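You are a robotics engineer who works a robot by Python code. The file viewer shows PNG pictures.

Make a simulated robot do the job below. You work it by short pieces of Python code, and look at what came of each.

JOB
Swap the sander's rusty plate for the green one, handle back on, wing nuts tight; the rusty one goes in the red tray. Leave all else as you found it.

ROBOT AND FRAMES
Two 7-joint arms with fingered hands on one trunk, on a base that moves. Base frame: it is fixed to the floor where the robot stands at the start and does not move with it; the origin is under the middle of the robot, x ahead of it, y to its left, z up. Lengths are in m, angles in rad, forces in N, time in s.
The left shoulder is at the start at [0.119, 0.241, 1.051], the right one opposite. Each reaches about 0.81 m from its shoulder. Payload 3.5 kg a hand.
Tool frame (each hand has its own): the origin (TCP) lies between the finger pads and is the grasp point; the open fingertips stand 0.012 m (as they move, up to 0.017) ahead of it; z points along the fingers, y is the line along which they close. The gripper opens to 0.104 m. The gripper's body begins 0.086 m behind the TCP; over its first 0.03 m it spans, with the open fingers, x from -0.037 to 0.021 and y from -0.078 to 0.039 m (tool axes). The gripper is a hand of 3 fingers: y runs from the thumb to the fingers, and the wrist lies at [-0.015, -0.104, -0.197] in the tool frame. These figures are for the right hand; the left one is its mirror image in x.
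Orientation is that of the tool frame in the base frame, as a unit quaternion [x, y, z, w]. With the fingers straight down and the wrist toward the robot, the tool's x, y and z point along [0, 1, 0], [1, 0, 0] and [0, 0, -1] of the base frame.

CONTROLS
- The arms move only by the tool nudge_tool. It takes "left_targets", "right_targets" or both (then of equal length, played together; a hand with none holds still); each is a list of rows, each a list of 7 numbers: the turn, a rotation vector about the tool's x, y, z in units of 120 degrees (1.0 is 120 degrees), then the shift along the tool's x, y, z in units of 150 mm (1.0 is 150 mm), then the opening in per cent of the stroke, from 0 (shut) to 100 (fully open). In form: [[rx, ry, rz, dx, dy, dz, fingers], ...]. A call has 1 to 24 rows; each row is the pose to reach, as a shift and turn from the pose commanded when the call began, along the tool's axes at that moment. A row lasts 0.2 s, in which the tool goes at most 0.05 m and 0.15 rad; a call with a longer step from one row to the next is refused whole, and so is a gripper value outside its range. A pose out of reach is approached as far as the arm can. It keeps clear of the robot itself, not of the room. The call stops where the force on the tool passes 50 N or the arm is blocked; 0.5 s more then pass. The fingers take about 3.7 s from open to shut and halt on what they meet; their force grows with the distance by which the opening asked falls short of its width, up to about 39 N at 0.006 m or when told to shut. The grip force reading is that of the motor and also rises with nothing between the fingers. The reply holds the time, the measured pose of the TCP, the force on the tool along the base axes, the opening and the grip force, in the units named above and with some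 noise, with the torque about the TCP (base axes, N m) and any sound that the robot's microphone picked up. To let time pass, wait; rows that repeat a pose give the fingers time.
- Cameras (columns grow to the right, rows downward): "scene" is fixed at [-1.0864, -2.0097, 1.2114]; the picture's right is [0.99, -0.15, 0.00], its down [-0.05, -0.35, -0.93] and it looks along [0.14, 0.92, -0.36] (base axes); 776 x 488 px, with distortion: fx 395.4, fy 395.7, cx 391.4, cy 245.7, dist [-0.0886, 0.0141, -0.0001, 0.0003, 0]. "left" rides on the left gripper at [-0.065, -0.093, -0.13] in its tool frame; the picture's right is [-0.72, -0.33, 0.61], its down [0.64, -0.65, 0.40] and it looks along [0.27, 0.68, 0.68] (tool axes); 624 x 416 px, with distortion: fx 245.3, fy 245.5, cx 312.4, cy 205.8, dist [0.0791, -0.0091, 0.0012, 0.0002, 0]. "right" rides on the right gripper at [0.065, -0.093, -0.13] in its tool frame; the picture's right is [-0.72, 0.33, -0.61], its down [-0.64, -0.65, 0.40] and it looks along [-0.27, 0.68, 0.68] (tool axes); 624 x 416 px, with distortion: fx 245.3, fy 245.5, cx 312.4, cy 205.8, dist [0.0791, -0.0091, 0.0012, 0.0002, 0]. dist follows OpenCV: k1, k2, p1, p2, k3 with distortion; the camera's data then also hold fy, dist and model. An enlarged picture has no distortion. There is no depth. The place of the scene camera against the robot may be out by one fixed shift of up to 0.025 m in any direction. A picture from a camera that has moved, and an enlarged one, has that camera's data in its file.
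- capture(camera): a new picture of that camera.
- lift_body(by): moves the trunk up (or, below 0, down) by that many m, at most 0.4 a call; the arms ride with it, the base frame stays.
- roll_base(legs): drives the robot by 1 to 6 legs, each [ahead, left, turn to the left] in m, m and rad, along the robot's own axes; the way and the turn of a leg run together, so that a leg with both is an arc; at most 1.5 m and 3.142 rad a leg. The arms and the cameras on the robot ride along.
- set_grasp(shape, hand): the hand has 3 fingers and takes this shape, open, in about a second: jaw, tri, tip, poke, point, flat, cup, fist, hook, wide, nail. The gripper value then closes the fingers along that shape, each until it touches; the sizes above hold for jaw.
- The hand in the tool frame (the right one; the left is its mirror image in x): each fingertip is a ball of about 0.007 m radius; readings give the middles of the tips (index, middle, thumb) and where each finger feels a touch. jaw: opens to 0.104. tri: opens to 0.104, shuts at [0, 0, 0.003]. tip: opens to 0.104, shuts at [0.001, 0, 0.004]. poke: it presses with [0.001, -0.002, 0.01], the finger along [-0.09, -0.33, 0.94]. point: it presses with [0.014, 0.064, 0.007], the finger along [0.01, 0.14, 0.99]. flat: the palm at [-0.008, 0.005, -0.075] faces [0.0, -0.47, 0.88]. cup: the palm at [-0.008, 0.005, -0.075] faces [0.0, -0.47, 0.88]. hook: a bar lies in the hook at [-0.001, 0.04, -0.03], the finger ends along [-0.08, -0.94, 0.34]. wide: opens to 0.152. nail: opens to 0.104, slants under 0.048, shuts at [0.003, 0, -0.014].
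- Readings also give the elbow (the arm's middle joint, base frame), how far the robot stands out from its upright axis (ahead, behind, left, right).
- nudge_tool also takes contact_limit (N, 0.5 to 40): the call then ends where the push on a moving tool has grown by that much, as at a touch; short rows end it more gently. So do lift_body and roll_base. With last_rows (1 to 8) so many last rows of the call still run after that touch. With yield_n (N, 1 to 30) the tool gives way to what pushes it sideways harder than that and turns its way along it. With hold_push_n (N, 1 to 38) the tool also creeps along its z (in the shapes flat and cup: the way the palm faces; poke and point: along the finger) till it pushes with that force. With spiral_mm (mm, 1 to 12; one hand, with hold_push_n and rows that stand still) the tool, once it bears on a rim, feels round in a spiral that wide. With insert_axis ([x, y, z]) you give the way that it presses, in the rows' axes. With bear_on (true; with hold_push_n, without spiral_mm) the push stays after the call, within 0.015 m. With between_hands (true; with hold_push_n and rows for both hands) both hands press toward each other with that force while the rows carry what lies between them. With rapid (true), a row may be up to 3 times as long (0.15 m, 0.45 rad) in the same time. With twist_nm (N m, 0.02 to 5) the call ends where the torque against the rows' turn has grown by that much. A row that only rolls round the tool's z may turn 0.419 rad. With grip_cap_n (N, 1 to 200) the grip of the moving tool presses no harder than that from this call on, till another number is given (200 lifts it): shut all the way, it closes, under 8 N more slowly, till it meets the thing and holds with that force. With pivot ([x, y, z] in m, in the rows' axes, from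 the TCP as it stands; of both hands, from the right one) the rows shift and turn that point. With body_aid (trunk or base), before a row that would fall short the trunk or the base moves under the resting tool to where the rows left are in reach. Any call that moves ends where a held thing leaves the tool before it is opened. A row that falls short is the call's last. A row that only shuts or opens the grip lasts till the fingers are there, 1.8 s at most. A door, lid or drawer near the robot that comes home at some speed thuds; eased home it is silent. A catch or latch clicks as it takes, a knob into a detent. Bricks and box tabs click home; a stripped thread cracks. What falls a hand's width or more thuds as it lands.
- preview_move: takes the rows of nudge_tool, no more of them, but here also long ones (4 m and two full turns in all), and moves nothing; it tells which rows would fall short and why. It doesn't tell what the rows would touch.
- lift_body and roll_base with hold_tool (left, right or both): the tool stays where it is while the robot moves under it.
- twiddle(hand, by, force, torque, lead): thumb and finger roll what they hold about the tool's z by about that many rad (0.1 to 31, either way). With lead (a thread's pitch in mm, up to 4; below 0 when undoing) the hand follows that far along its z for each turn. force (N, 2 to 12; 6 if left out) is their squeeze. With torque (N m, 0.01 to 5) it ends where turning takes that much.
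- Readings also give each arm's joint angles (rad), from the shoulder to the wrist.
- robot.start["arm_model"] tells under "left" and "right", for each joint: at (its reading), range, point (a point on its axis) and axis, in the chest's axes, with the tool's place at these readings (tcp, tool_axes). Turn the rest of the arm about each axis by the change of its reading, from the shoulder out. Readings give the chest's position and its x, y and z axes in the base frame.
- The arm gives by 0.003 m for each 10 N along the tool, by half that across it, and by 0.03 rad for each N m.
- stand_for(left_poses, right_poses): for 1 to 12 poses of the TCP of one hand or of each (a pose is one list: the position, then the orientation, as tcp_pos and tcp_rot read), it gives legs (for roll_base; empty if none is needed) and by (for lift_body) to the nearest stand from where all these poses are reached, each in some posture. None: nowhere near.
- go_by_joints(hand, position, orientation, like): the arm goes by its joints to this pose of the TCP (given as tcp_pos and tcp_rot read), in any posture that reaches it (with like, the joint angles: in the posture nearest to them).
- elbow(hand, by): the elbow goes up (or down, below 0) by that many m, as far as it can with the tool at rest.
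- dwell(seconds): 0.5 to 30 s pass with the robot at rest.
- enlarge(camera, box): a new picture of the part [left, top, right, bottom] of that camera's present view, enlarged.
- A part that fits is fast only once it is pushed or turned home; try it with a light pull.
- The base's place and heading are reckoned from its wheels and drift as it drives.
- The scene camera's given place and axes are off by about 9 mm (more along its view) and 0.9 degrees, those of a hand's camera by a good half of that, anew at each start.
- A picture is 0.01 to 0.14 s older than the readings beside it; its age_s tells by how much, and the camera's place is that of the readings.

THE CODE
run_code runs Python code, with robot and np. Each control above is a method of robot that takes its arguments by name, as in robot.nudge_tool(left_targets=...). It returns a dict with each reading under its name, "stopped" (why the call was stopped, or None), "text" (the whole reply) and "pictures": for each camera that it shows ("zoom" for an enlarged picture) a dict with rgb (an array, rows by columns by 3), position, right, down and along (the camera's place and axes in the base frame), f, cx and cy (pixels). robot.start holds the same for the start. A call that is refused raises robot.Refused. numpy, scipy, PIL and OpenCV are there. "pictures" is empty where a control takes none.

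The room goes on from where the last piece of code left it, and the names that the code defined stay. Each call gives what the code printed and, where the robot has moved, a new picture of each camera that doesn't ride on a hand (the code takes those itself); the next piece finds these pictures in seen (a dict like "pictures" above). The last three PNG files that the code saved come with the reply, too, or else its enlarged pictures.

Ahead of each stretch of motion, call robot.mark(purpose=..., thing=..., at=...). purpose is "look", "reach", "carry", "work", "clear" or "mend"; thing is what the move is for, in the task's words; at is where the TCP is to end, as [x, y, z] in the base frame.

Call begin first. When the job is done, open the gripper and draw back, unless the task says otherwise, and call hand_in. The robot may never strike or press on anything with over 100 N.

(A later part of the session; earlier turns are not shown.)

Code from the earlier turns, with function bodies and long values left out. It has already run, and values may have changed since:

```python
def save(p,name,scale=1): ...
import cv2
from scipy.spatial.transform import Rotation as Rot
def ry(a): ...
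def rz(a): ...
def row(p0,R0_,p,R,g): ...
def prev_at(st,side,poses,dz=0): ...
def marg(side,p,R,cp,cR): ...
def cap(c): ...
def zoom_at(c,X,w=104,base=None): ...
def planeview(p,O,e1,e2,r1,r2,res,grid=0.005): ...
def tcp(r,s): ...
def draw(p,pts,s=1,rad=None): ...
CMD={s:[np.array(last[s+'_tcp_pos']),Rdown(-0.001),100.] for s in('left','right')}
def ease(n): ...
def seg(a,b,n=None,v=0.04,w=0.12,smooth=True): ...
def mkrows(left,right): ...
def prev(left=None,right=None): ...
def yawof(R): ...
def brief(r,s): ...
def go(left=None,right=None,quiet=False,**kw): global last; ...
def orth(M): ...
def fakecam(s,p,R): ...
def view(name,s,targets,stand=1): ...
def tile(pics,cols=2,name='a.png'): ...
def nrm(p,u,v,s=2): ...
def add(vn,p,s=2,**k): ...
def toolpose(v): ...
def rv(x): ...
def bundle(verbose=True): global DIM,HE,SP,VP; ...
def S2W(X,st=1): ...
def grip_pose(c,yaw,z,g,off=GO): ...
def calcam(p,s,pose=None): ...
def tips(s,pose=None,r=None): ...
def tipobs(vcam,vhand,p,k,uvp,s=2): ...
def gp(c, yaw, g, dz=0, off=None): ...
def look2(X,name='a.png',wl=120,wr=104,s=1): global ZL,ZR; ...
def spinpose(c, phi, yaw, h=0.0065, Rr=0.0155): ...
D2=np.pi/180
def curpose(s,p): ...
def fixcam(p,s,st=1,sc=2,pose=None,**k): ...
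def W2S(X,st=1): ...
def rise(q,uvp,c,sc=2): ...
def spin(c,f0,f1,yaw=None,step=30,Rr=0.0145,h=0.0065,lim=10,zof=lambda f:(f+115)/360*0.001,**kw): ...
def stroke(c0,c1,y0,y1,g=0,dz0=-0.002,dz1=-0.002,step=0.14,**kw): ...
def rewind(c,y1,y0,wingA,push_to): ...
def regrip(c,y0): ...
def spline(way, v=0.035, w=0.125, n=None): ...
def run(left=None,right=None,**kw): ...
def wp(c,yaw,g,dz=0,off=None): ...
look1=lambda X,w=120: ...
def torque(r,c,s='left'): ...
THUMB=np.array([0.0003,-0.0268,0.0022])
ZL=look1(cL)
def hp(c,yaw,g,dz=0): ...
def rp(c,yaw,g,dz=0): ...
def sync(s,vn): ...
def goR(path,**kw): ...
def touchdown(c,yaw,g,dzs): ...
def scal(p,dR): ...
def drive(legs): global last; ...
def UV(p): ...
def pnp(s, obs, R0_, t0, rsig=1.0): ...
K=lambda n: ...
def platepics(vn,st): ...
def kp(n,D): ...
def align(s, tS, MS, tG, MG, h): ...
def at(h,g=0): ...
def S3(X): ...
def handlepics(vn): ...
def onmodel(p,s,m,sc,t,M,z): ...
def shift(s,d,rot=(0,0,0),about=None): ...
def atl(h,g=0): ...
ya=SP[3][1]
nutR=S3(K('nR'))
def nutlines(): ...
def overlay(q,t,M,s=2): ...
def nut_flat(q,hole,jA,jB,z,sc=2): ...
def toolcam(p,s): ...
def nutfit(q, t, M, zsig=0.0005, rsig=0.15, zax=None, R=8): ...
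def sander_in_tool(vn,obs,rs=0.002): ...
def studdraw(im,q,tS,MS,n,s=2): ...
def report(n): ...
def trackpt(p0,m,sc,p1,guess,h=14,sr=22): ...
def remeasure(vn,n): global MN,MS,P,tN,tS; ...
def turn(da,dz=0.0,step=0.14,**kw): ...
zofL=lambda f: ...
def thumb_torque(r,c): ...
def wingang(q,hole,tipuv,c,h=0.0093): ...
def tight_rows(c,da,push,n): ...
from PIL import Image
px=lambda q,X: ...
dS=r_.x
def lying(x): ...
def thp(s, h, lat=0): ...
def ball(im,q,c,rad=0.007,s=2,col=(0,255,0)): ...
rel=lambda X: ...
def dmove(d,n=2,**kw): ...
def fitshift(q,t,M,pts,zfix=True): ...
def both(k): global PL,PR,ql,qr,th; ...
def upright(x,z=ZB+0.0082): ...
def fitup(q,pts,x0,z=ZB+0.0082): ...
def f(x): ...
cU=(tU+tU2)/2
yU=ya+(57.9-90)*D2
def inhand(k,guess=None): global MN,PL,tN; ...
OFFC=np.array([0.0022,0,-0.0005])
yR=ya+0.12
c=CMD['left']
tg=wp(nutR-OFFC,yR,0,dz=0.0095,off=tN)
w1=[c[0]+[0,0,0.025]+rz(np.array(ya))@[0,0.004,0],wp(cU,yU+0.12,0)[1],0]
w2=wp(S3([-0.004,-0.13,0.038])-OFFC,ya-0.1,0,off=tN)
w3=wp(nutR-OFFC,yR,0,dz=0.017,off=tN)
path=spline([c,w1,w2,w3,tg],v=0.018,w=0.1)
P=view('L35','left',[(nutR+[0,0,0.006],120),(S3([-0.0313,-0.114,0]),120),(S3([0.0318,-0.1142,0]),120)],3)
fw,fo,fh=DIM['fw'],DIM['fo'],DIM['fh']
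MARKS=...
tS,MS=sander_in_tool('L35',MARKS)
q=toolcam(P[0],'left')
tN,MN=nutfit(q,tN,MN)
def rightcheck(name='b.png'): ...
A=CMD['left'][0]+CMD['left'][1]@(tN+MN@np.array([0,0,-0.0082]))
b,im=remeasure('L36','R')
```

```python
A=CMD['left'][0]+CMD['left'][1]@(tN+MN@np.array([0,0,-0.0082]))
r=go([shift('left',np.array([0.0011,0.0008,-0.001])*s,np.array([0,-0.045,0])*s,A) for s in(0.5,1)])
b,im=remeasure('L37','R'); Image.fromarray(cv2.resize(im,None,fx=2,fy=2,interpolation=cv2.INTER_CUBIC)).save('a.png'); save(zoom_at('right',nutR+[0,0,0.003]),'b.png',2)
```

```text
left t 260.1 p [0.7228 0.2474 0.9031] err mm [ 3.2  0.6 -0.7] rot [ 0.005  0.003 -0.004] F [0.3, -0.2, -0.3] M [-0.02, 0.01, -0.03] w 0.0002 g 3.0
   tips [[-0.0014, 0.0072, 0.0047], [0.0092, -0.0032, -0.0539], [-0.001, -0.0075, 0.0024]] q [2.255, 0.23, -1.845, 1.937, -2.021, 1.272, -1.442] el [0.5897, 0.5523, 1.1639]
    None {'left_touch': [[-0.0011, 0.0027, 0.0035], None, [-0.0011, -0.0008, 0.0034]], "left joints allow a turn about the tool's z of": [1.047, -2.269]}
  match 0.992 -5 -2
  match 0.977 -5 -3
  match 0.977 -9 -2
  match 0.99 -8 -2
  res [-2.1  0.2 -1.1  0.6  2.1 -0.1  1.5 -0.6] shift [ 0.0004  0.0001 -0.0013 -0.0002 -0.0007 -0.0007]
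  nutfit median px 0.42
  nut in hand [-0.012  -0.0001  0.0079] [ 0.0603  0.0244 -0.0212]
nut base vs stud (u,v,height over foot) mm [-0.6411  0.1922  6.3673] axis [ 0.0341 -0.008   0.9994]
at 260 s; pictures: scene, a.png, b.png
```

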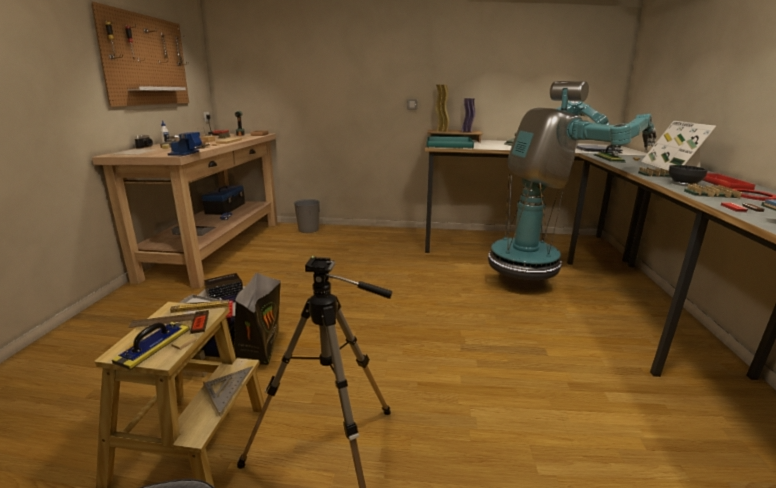

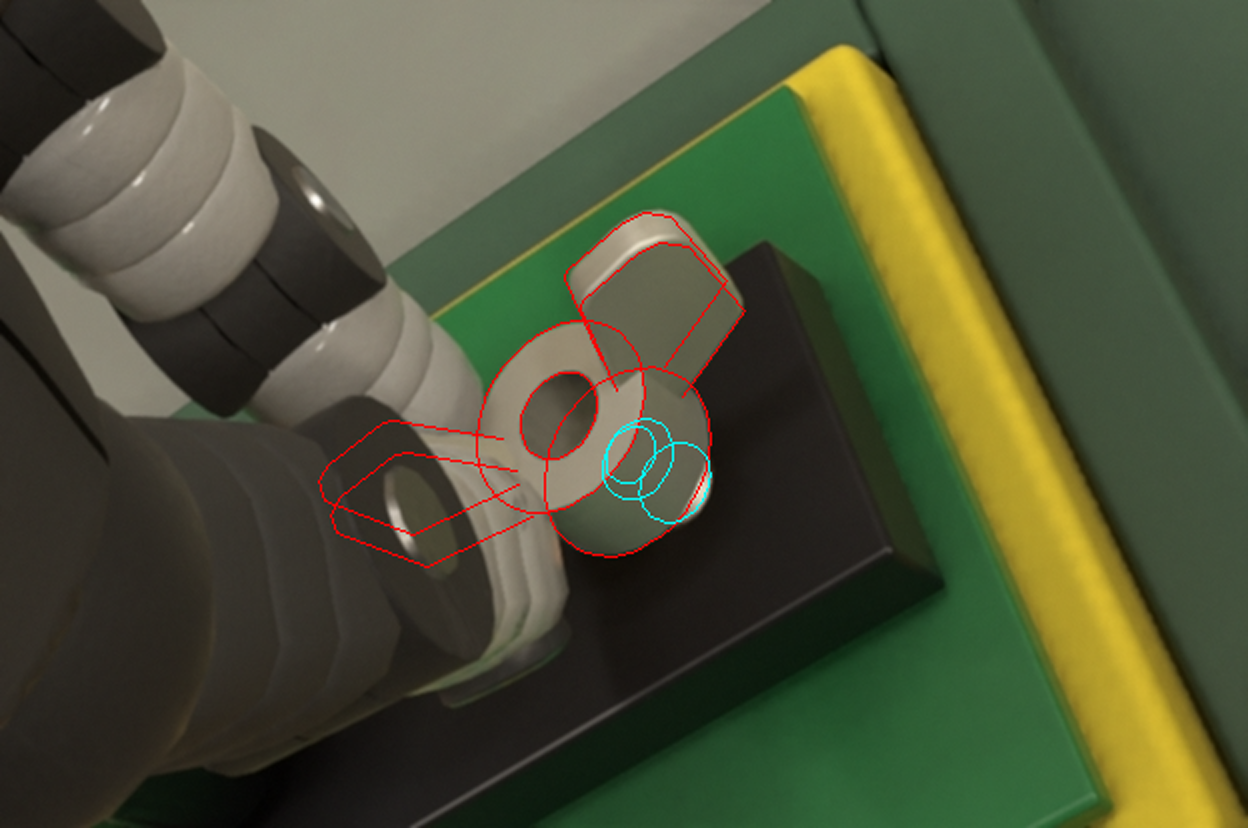

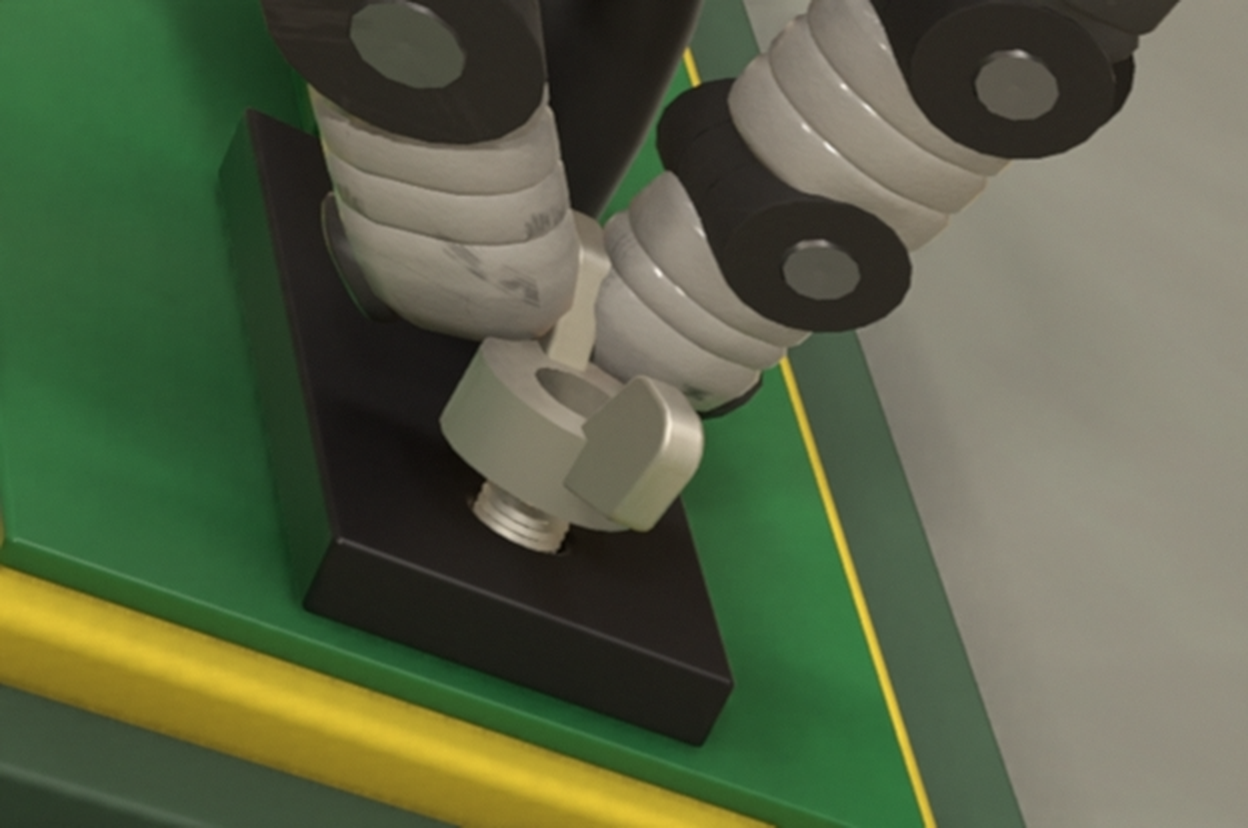

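```python
A=CMD['left'][0]+CMD['left'][1]@(tN+MN@np.array([0,0,-0.0082]))
r=go([shift('left',np.array([0.0003*min(1,2*s),-0.0001*s,-0.0026*s]),np.array([0,-0.012,0])*s,A) for s in(0.33,0.66,1)],contact_limit=3)
b,im=remeasure('L38','R'); Image.fromarray(cv2.resize(im,None,fx=2,fy=2,interpolation=cv2.INTER_CUBIC)).save('a.png'); save(zoom_at('right',nutR+[0,0,0.003]),'b.png',2)
```

```text
left t 261.1 p [0.7233 0.2464 0.8997] err mm [ 3.6 -0.2 -1.4] rot [ 0.004 -0.002 -0.005] F [-0.2, -1.5, -0.1] M [0.0, -0.02, 0.0] w 0.0002 g 2.6
   tips [[-0.0004, 0.0071, 0.004], [0.0092, -0.0032, -0.0539], [-0.001, -0.0075, 0.0024]] q [2.251, 0.23, -1.854, 1.953, -2.051, 1.276, -1.419] el [0.5875, 0.5517, 1.1596]
    None {'left_touch': [[-0.0011, 0.002, 0.0046], None, [0.0001, -0.0021, 0.0041]], "left joints allow a turn about the tool's z of": [1.047, -5.411]}
  match 0.99 8 -3
  match 0.936 6 -3
  match 0.978 2 -3
  match 0.987 3 -2
  res [-2.2  0.5 -1.9  0.2  2.5 -0.1  1.5 -0.6] shift [-0.0008 -0.0002 -0.0002  0.0004 -0.0007 -0.0005]
  nutfit median px 0.28
  nut in hand [-0.0122  0.      0.0079] [ 0.0357  0.0144 -0.0204]
nut base vs stud (u,v,height over foot) mm [0.182  0.2834 3.7362] axis [-0.0096 -0.0014  1.    ]
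at 261 s; pictures: scene, a.png, b.png
```

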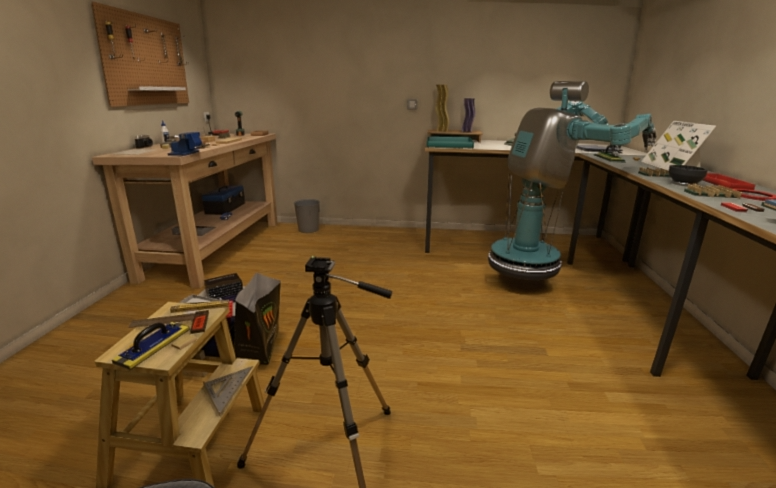

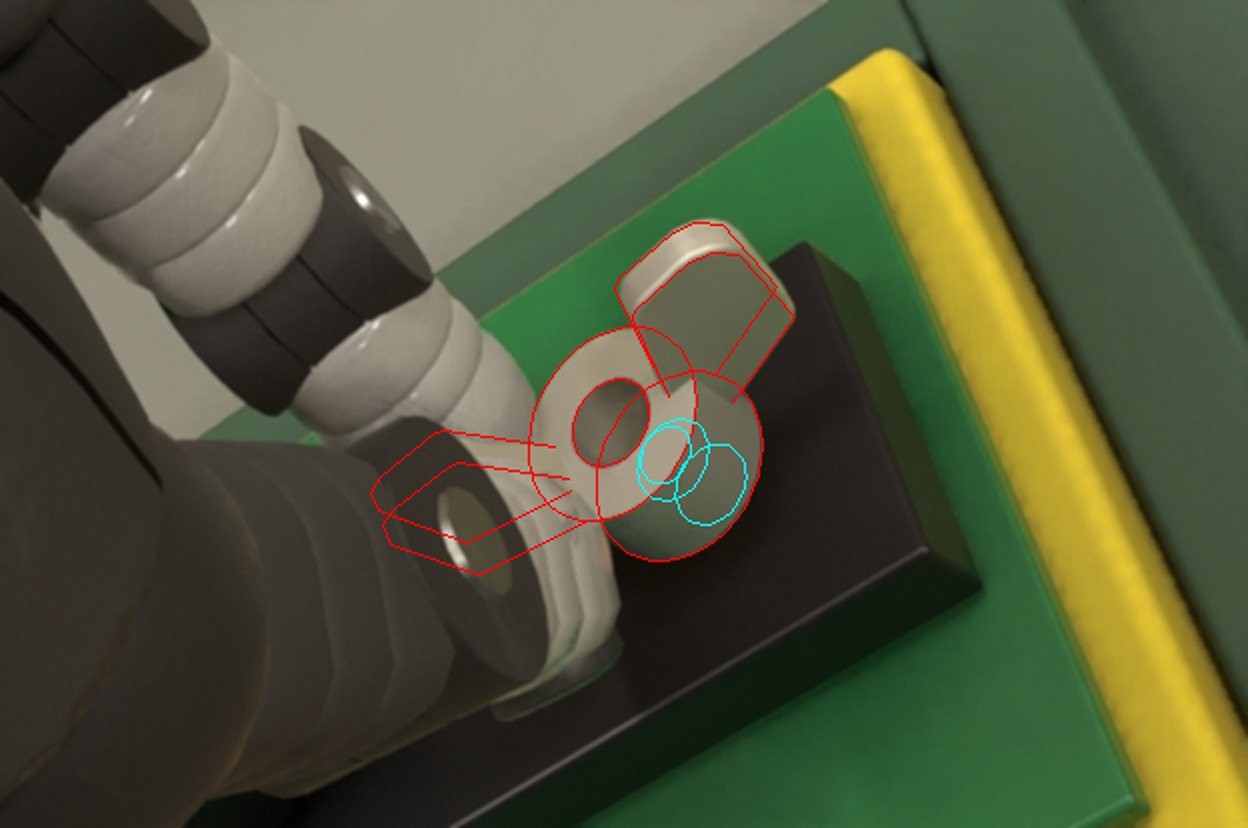

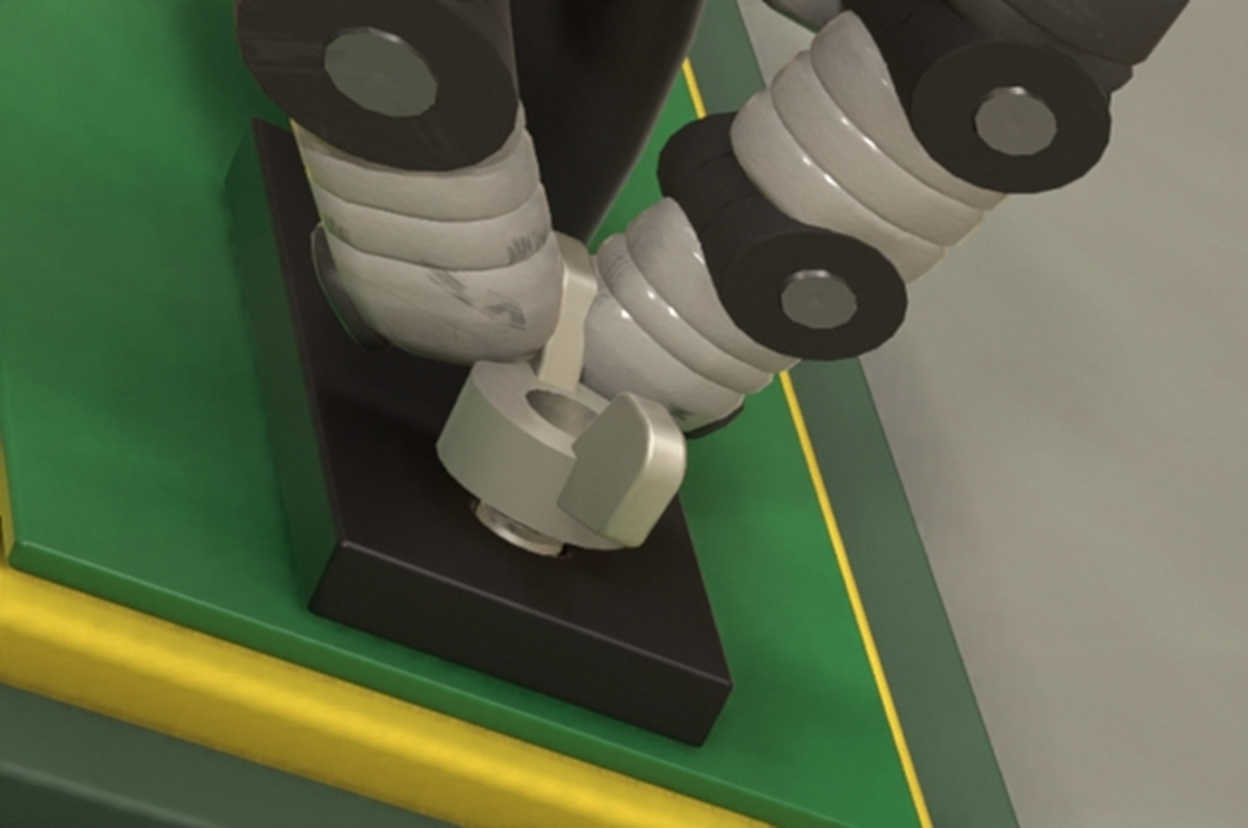

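```python
wR0=np.degrees(np.arctan2(*(MS.T@MN[:,1])[[1,0]])); print('wing at capture',wR0)
A=CMD['left'][0]+CMD['left'][1]@tN
robot.mark(purpose="work",thing="right wing nut (screw on)",at=[float(x) for x in shift('left',[0,0,0],(0,0,-0.84),A)[0]])
r=turn(-0.84,dz=-0.0004,step=0.12,contact_limit=9); brief(r,'left'); print(torque(r,nutR),r.get('left_touch'))
look2(nutR+[0,0,0.004],s=2)
```

```text
wing at capture 97.77252679770373
left t 263.0 p [0.7314 0.2428 0.9028] err mm [2.9 1.  2.2] rot [-0.001  0.001  0.   ] F [-3.1, 1.2, 0.0] M [0.0, 0.02, 0.01] w 0.0002 g 7.5
   tips [[-0.001, 0.0062, 0.0041], [0.0087, -0.0016, -0.0581], [-0.001, -0.0075, 0.0024]] q [2.161, 0.445, -1.836, 1.819, -1.667, 0.686, -2.616] el [0.5825, 0.6173, 1.1279]
    None {'left_touch': [[-0.0019, 0.0005, 0.0038], None, [-0.0007, -0.002, 0.0047]], "left joints allow a turn about the tool's z of": [0.175, -2.967]}
(0.037, 0.01, array([-3.1,  1.2,  0. ])) [[-0.0019, 0.0005, 0.0038], None, [-0.0007, -0.002, 0.0047]]
at 263 s; pictures: scene, a.png, b.png
```

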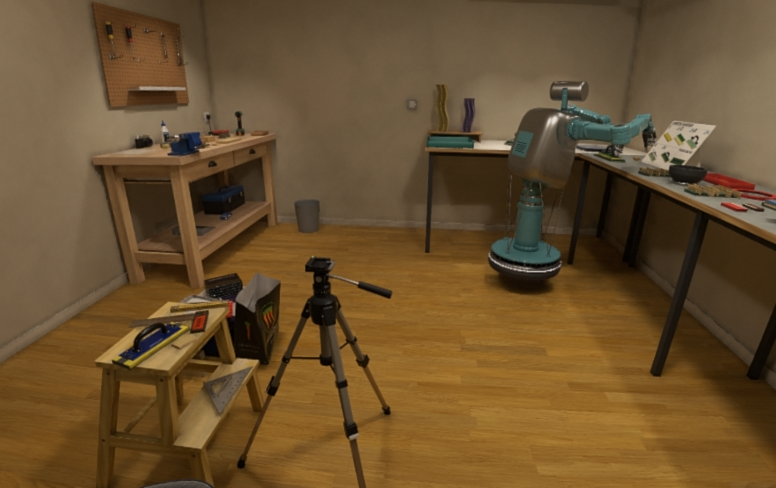

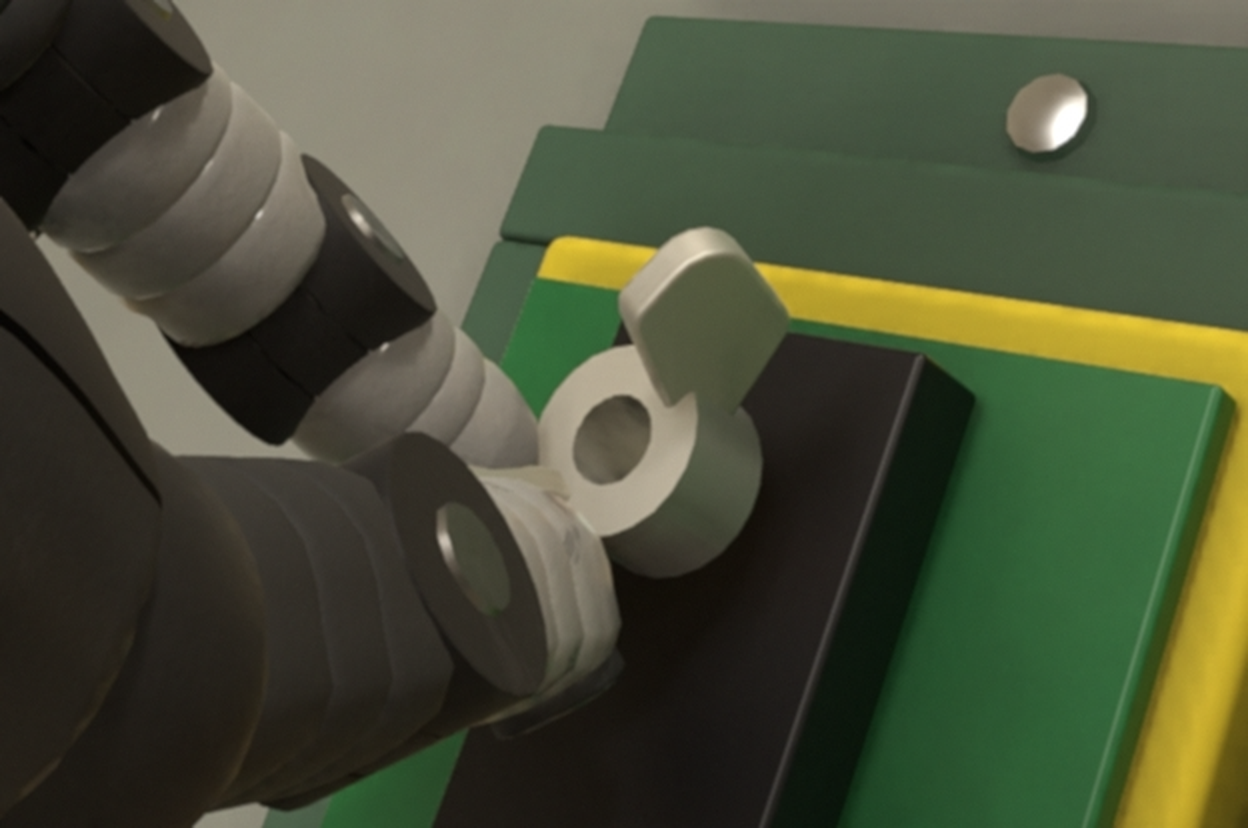

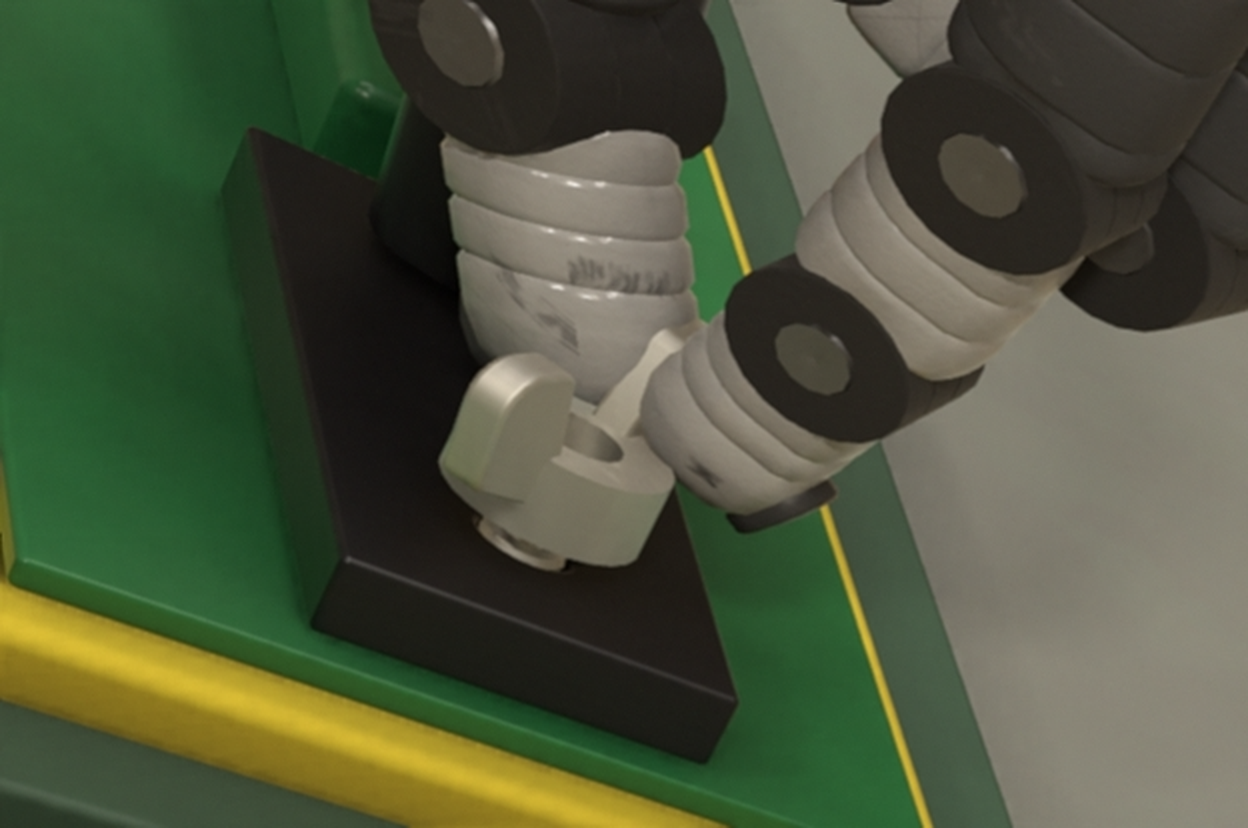

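```python
CMD['left'][0]=CMD['left'][0]+[0.0036,-0.0001,-0.0005]
cR=nutR+[-0.0006,0,0]
zofR=lambda f: max(0.0,0.0038+(f-85)/360*0.001)
robot.mark(purpose="work",thing="right wing nut (screw down)",at=[float(x) for x in spinpose(cR,90*D2,ya,0.006,0.0145)[0]])
c=CMD['left']; r=go([[c[0].copy(),c[1].copy(),14]],quiet=True)
thumb_at=lambda g: np.array([0.0003,-(0.008+0.000495*g),0.0022])
p1=spinpose(cR+[0,0,0.0038],118*D2,ya,0.006,0.0145)
t0=c[0]+c[1]@thumb_at(14); t1=p1[0]+p1[1]@THUMB; print(W2S(t0,3)-W2S(cR,3),W2S(t1,3)-W2S(cR,3))
rvv=Rot.from_matrix(p1[1]@c[1].T).as_rotvec(); rows=[]
for s in np.arange(1,7)/6:
    R=rv(rvv*s)@c[1]; g=14+24*min(1,s*1.2); rows.append([t0+(t1-t0)*s-R@thumb_at(14+24*s),R,g])
r=go(rows,contact_limit=7)
look2(nutR+[0,0,0.004],s=2)
if not r['stopped']:
    r=spin(cR,118,-210,ya,step=28,Rr=0.0145,h=0.006,lim=9,zof=zofR)
    look2(nutR+[0,0,0.004],s=2)
```

```text
[-0.0029  0.0196  0.008 ] [-0.0068  0.0128  0.0098]
left t 266.3 p [0.744  0.2412 0.901 ] err mm [-0.3 -0.  -1. ] rot [-0.005 -0.001 -0.   ] F [0.1, -0.6, 0.5] M [-0.02, -0.01, 0.02] w 0.0364 g 0.1
   tips [[-0.0001, 0.0265, 0.0044], [0.0096, -0.0028, -0.0469], [0.0004, -0.0281, 0.0028]] q [2.265, 0.232, -1.885, 1.834, -1.965, 1.124, -1.634] el [0.5887, 0.552, 1.1644]
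    None {"left joints allow a turn about the tool's z of": [0.873, -1.92]}
left t 270.1 p [0.7385 0.2375 0.9008] err mm [ 1.2  0.1 -0.4] rot [-0.005 -0.001 -0.003] F [-1.4, -1.5, -0.9] M [-0.04, 0.0, 0.08] w 0.0413 g 0.1
   tips [[-0.0001, 0.0265, 0.0044], [0.0096, -0.0028, -0.0469], [0.001, -0.03, 0.0035]] q [2.262, 0.225, -1.876, 1.854, -1.974, 1.141, -1.611] el [0.5897, 0.5503, 1.1645]
    None {'left_touch': [None, None, [0.0052, -0.0246, 0.0034]], "left joints allow a turn about the tool's z of": [0.873, -1.92]}
at 270 s; pictures: scene, a.png, b.png
```

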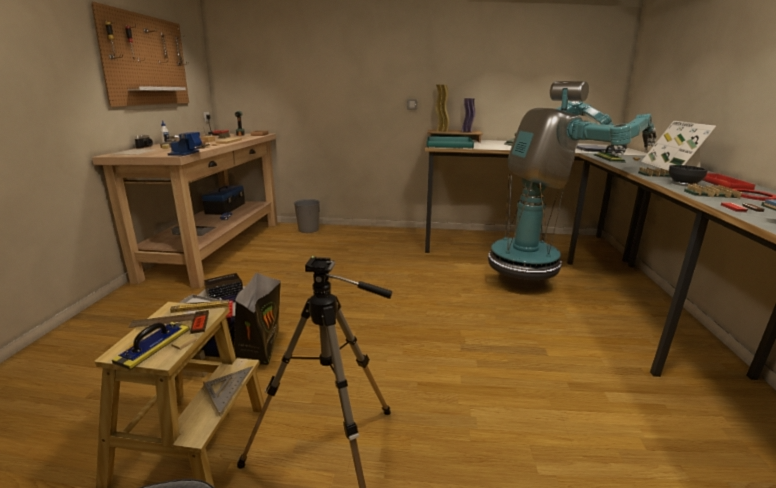

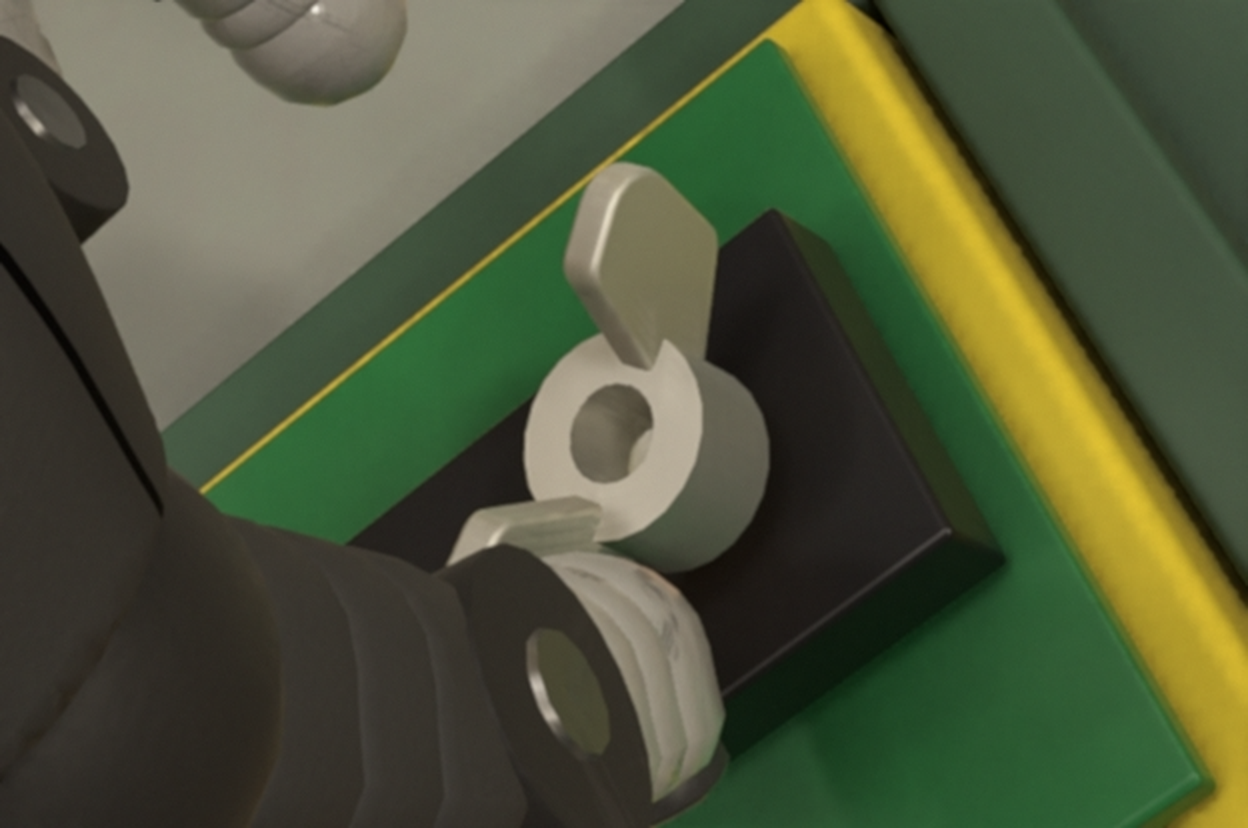

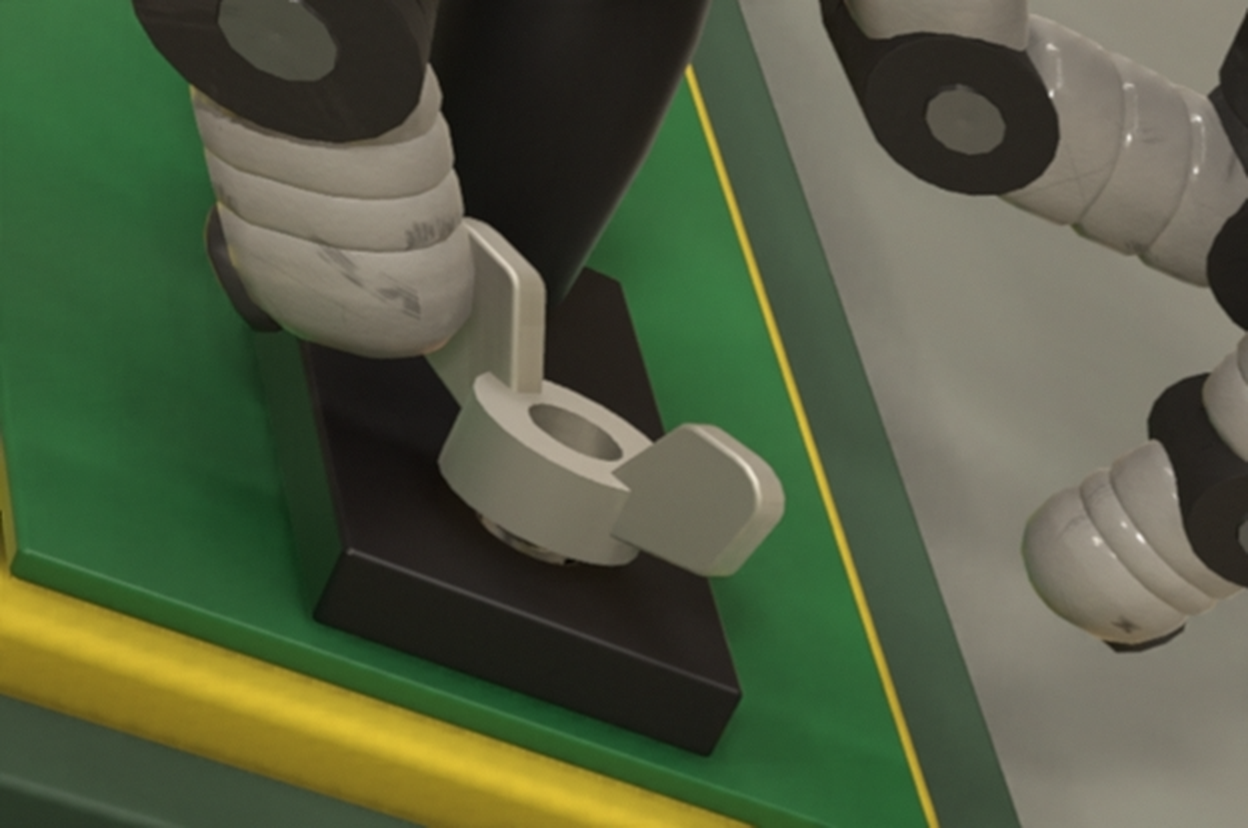

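```python
r=spin(cR,-210,-1360,ya,step=30,Rr=0.0145,h=0.0058,lim=8,zof=zofR)
print(thumb_torque(r,cR))
look2(nutR+[0,0,0.004],s=2)
```

```text
left t 278.0 p [0.7339 0.2347 0.9002] err mm [-1.5 -0.3  1.2] rot [-0.     0.    -0.002] F [-0.9, -2.8, 0.2] M [-0.01, 0.0, 0.06] w 0.0406 g 0.0
   tips [[-0.0001, 0.0265, 0.0044], [0.0096, -0.0028, -0.0469], [0.0005, -0.0285, 0.0024]] q [2.26, 0.213, -1.88, 1.855, -1.977, 1.143, -1.597] el [0.5901, 0.5472, 1.1655]
    None {'left_touch': [None, None, [0.0055, -0.0259, 0.0024]], "left joints allow a turn about the tool's z of": [0.873, -1.92]}
left t 282.9 p [0.7538 0.242  0.8976] err mm [ 0.1  1.8 -0.4] rot [ 0.002  0.004 -0.003] F [-3.7, 0.2, -0.6] M [0.02, 0.03, 0.02] w 0.0408 g 0.1
   tips [[-0.0001, 0.0265, 0.0044], [0.0096, -0.0028, -0.0469], [0.0022, -0.0295, 0.003]] q [2.253, 0.225, -1.899, 1.799, -1.963, 1.105, -1.658] el [0.5917, 0.5514, 1.1616]
    None {'left_touch': [None, None, [-0.0007, -0.0242, 0.0035]], "left joints allow a turn about the tool's z of": [0.873, -1.92]}
(array([ 8.6, 13.3,  4.4]), 0.051)
at 283 s; pictures: scene, a.png, b.png
```

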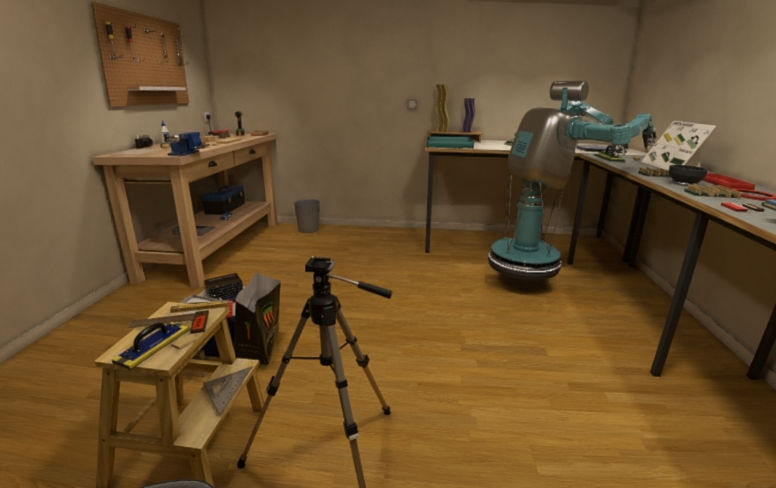

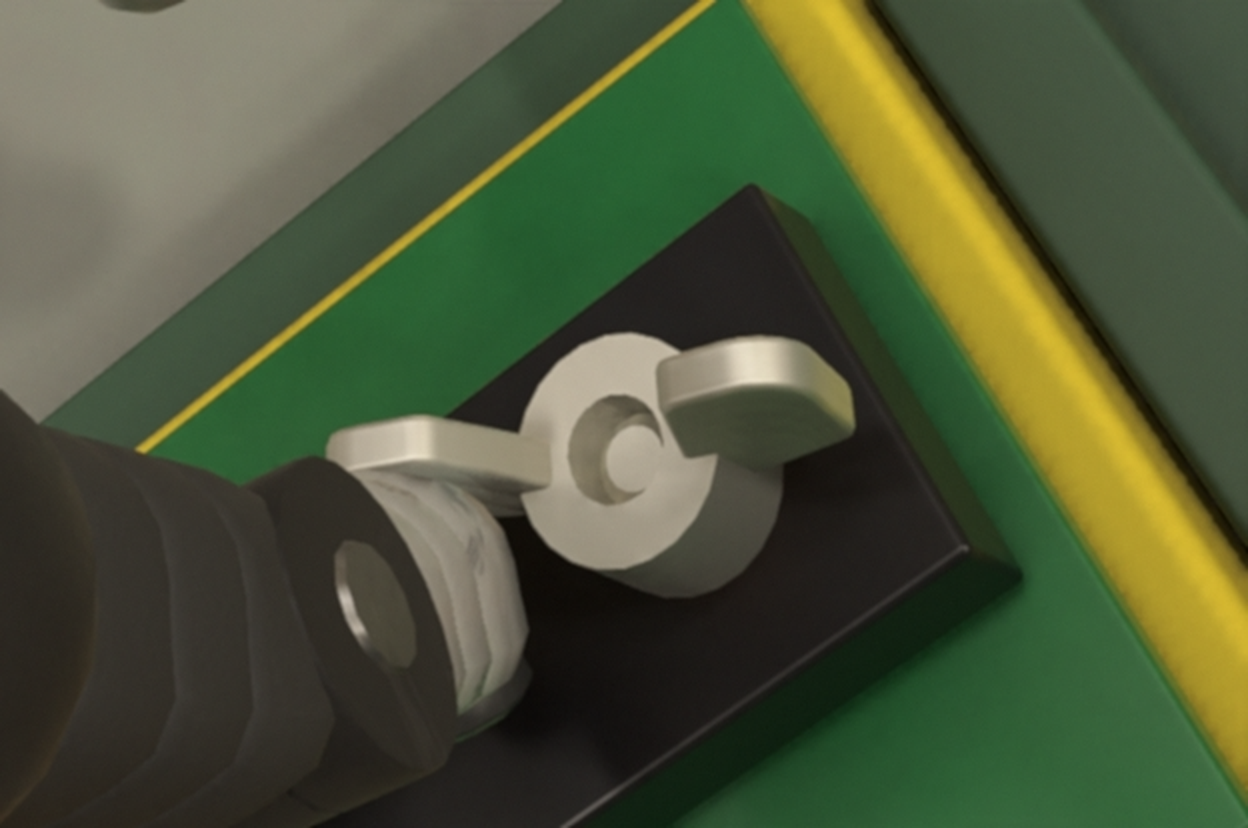

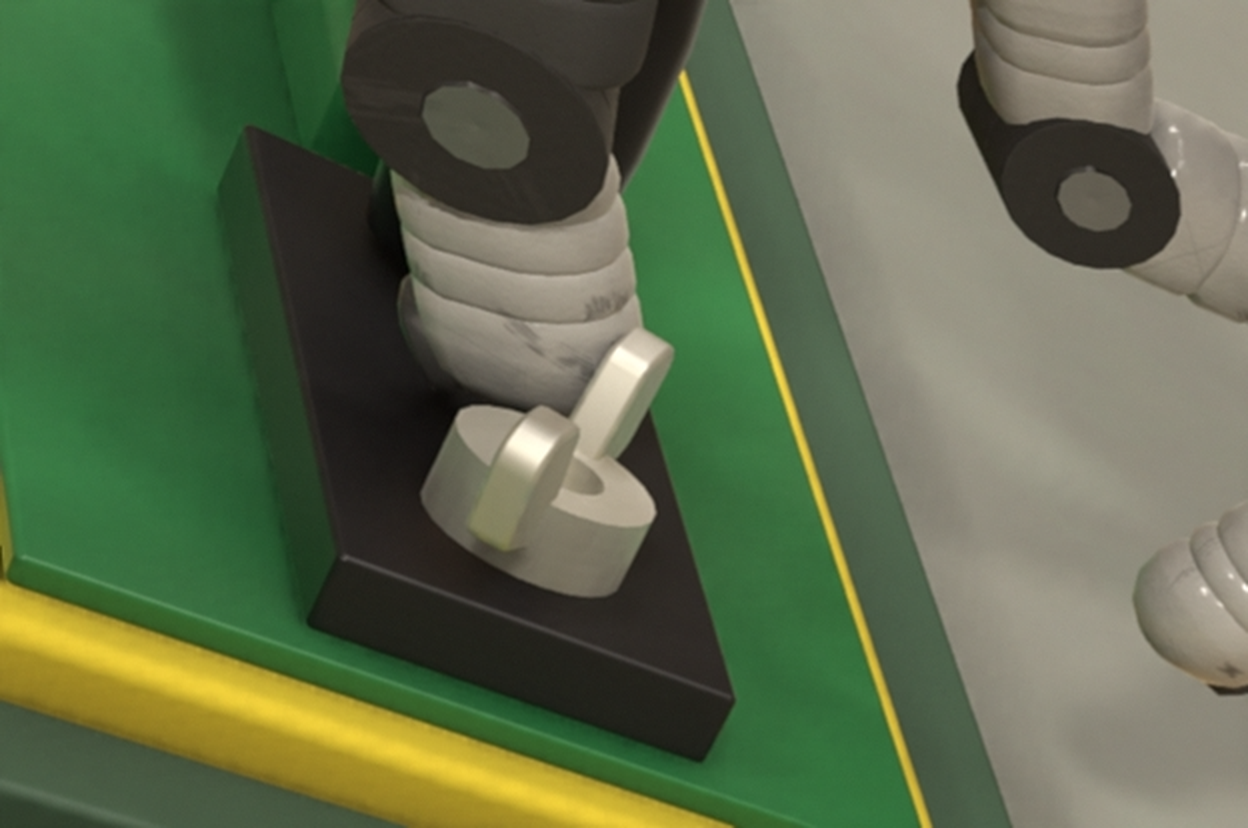

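```python
robot.mark(purpose="work",thing="right wing nut (tighten)",at=[float(x) for x in spinpose(cR,25*D2,ya,0.0055,0.0138)[0]])
r=spin(cR,-1360,-1415,ya,step=14,Rr=0.0138,h=0.0055,lim=8,zof=zofR)
print(thumb_torque(r,cR))
look2(nutR+[0,0,0.004],s=2)
q=calcam(ZL,'left'); best=None
tt,MM=upright([*W2S(cR,3)[:2],0.52],cR[2]); tt,MM=nutfit(q,tt,MM,R=10,rsig=0.1); print(W2S(tt,3),np.degrees(np.arctan2(MM[1,1],MM[0,1])-ya),MM[:,2])
Image.fromarray(overlay(q,tt,MM)).save('a.png')
```

```text
left t 284.4 p [0.7606 0.2328 0.8973] err mm [-0.5  3.4 -0.4] rot [ 0.004  0.001 -0.004] F [-4.7, 7.1, 0.0] M [0.03, 0.01, -0.16] w 0.0408 g 0.0
   tips [[-0.0001, 0.0265, 0.0044], [0.0096, -0.0028, -0.0469], [0.003, -0.0315, 0.0031]] q [2.241, 0.192, -1.894, 1.744, -1.951, 1.1, -1.686] el [0.5931, 0.5402, 1.1593]
    None {'left_touch': [None, None, [-0.0009, -0.0277, 0.0034]], "left joints allow a turn about the tool's z of": [0.698, -1.745]}
(array([12. ,  4.9,  3.9]), 0.108)
  nutfit median px 0.56
[ 0.0006 -0.098   0.0166] 19.06934527445464 [-0.0234  0.0003  0.9997]
at 284 s; pictures: scene, b.png, a.png
```

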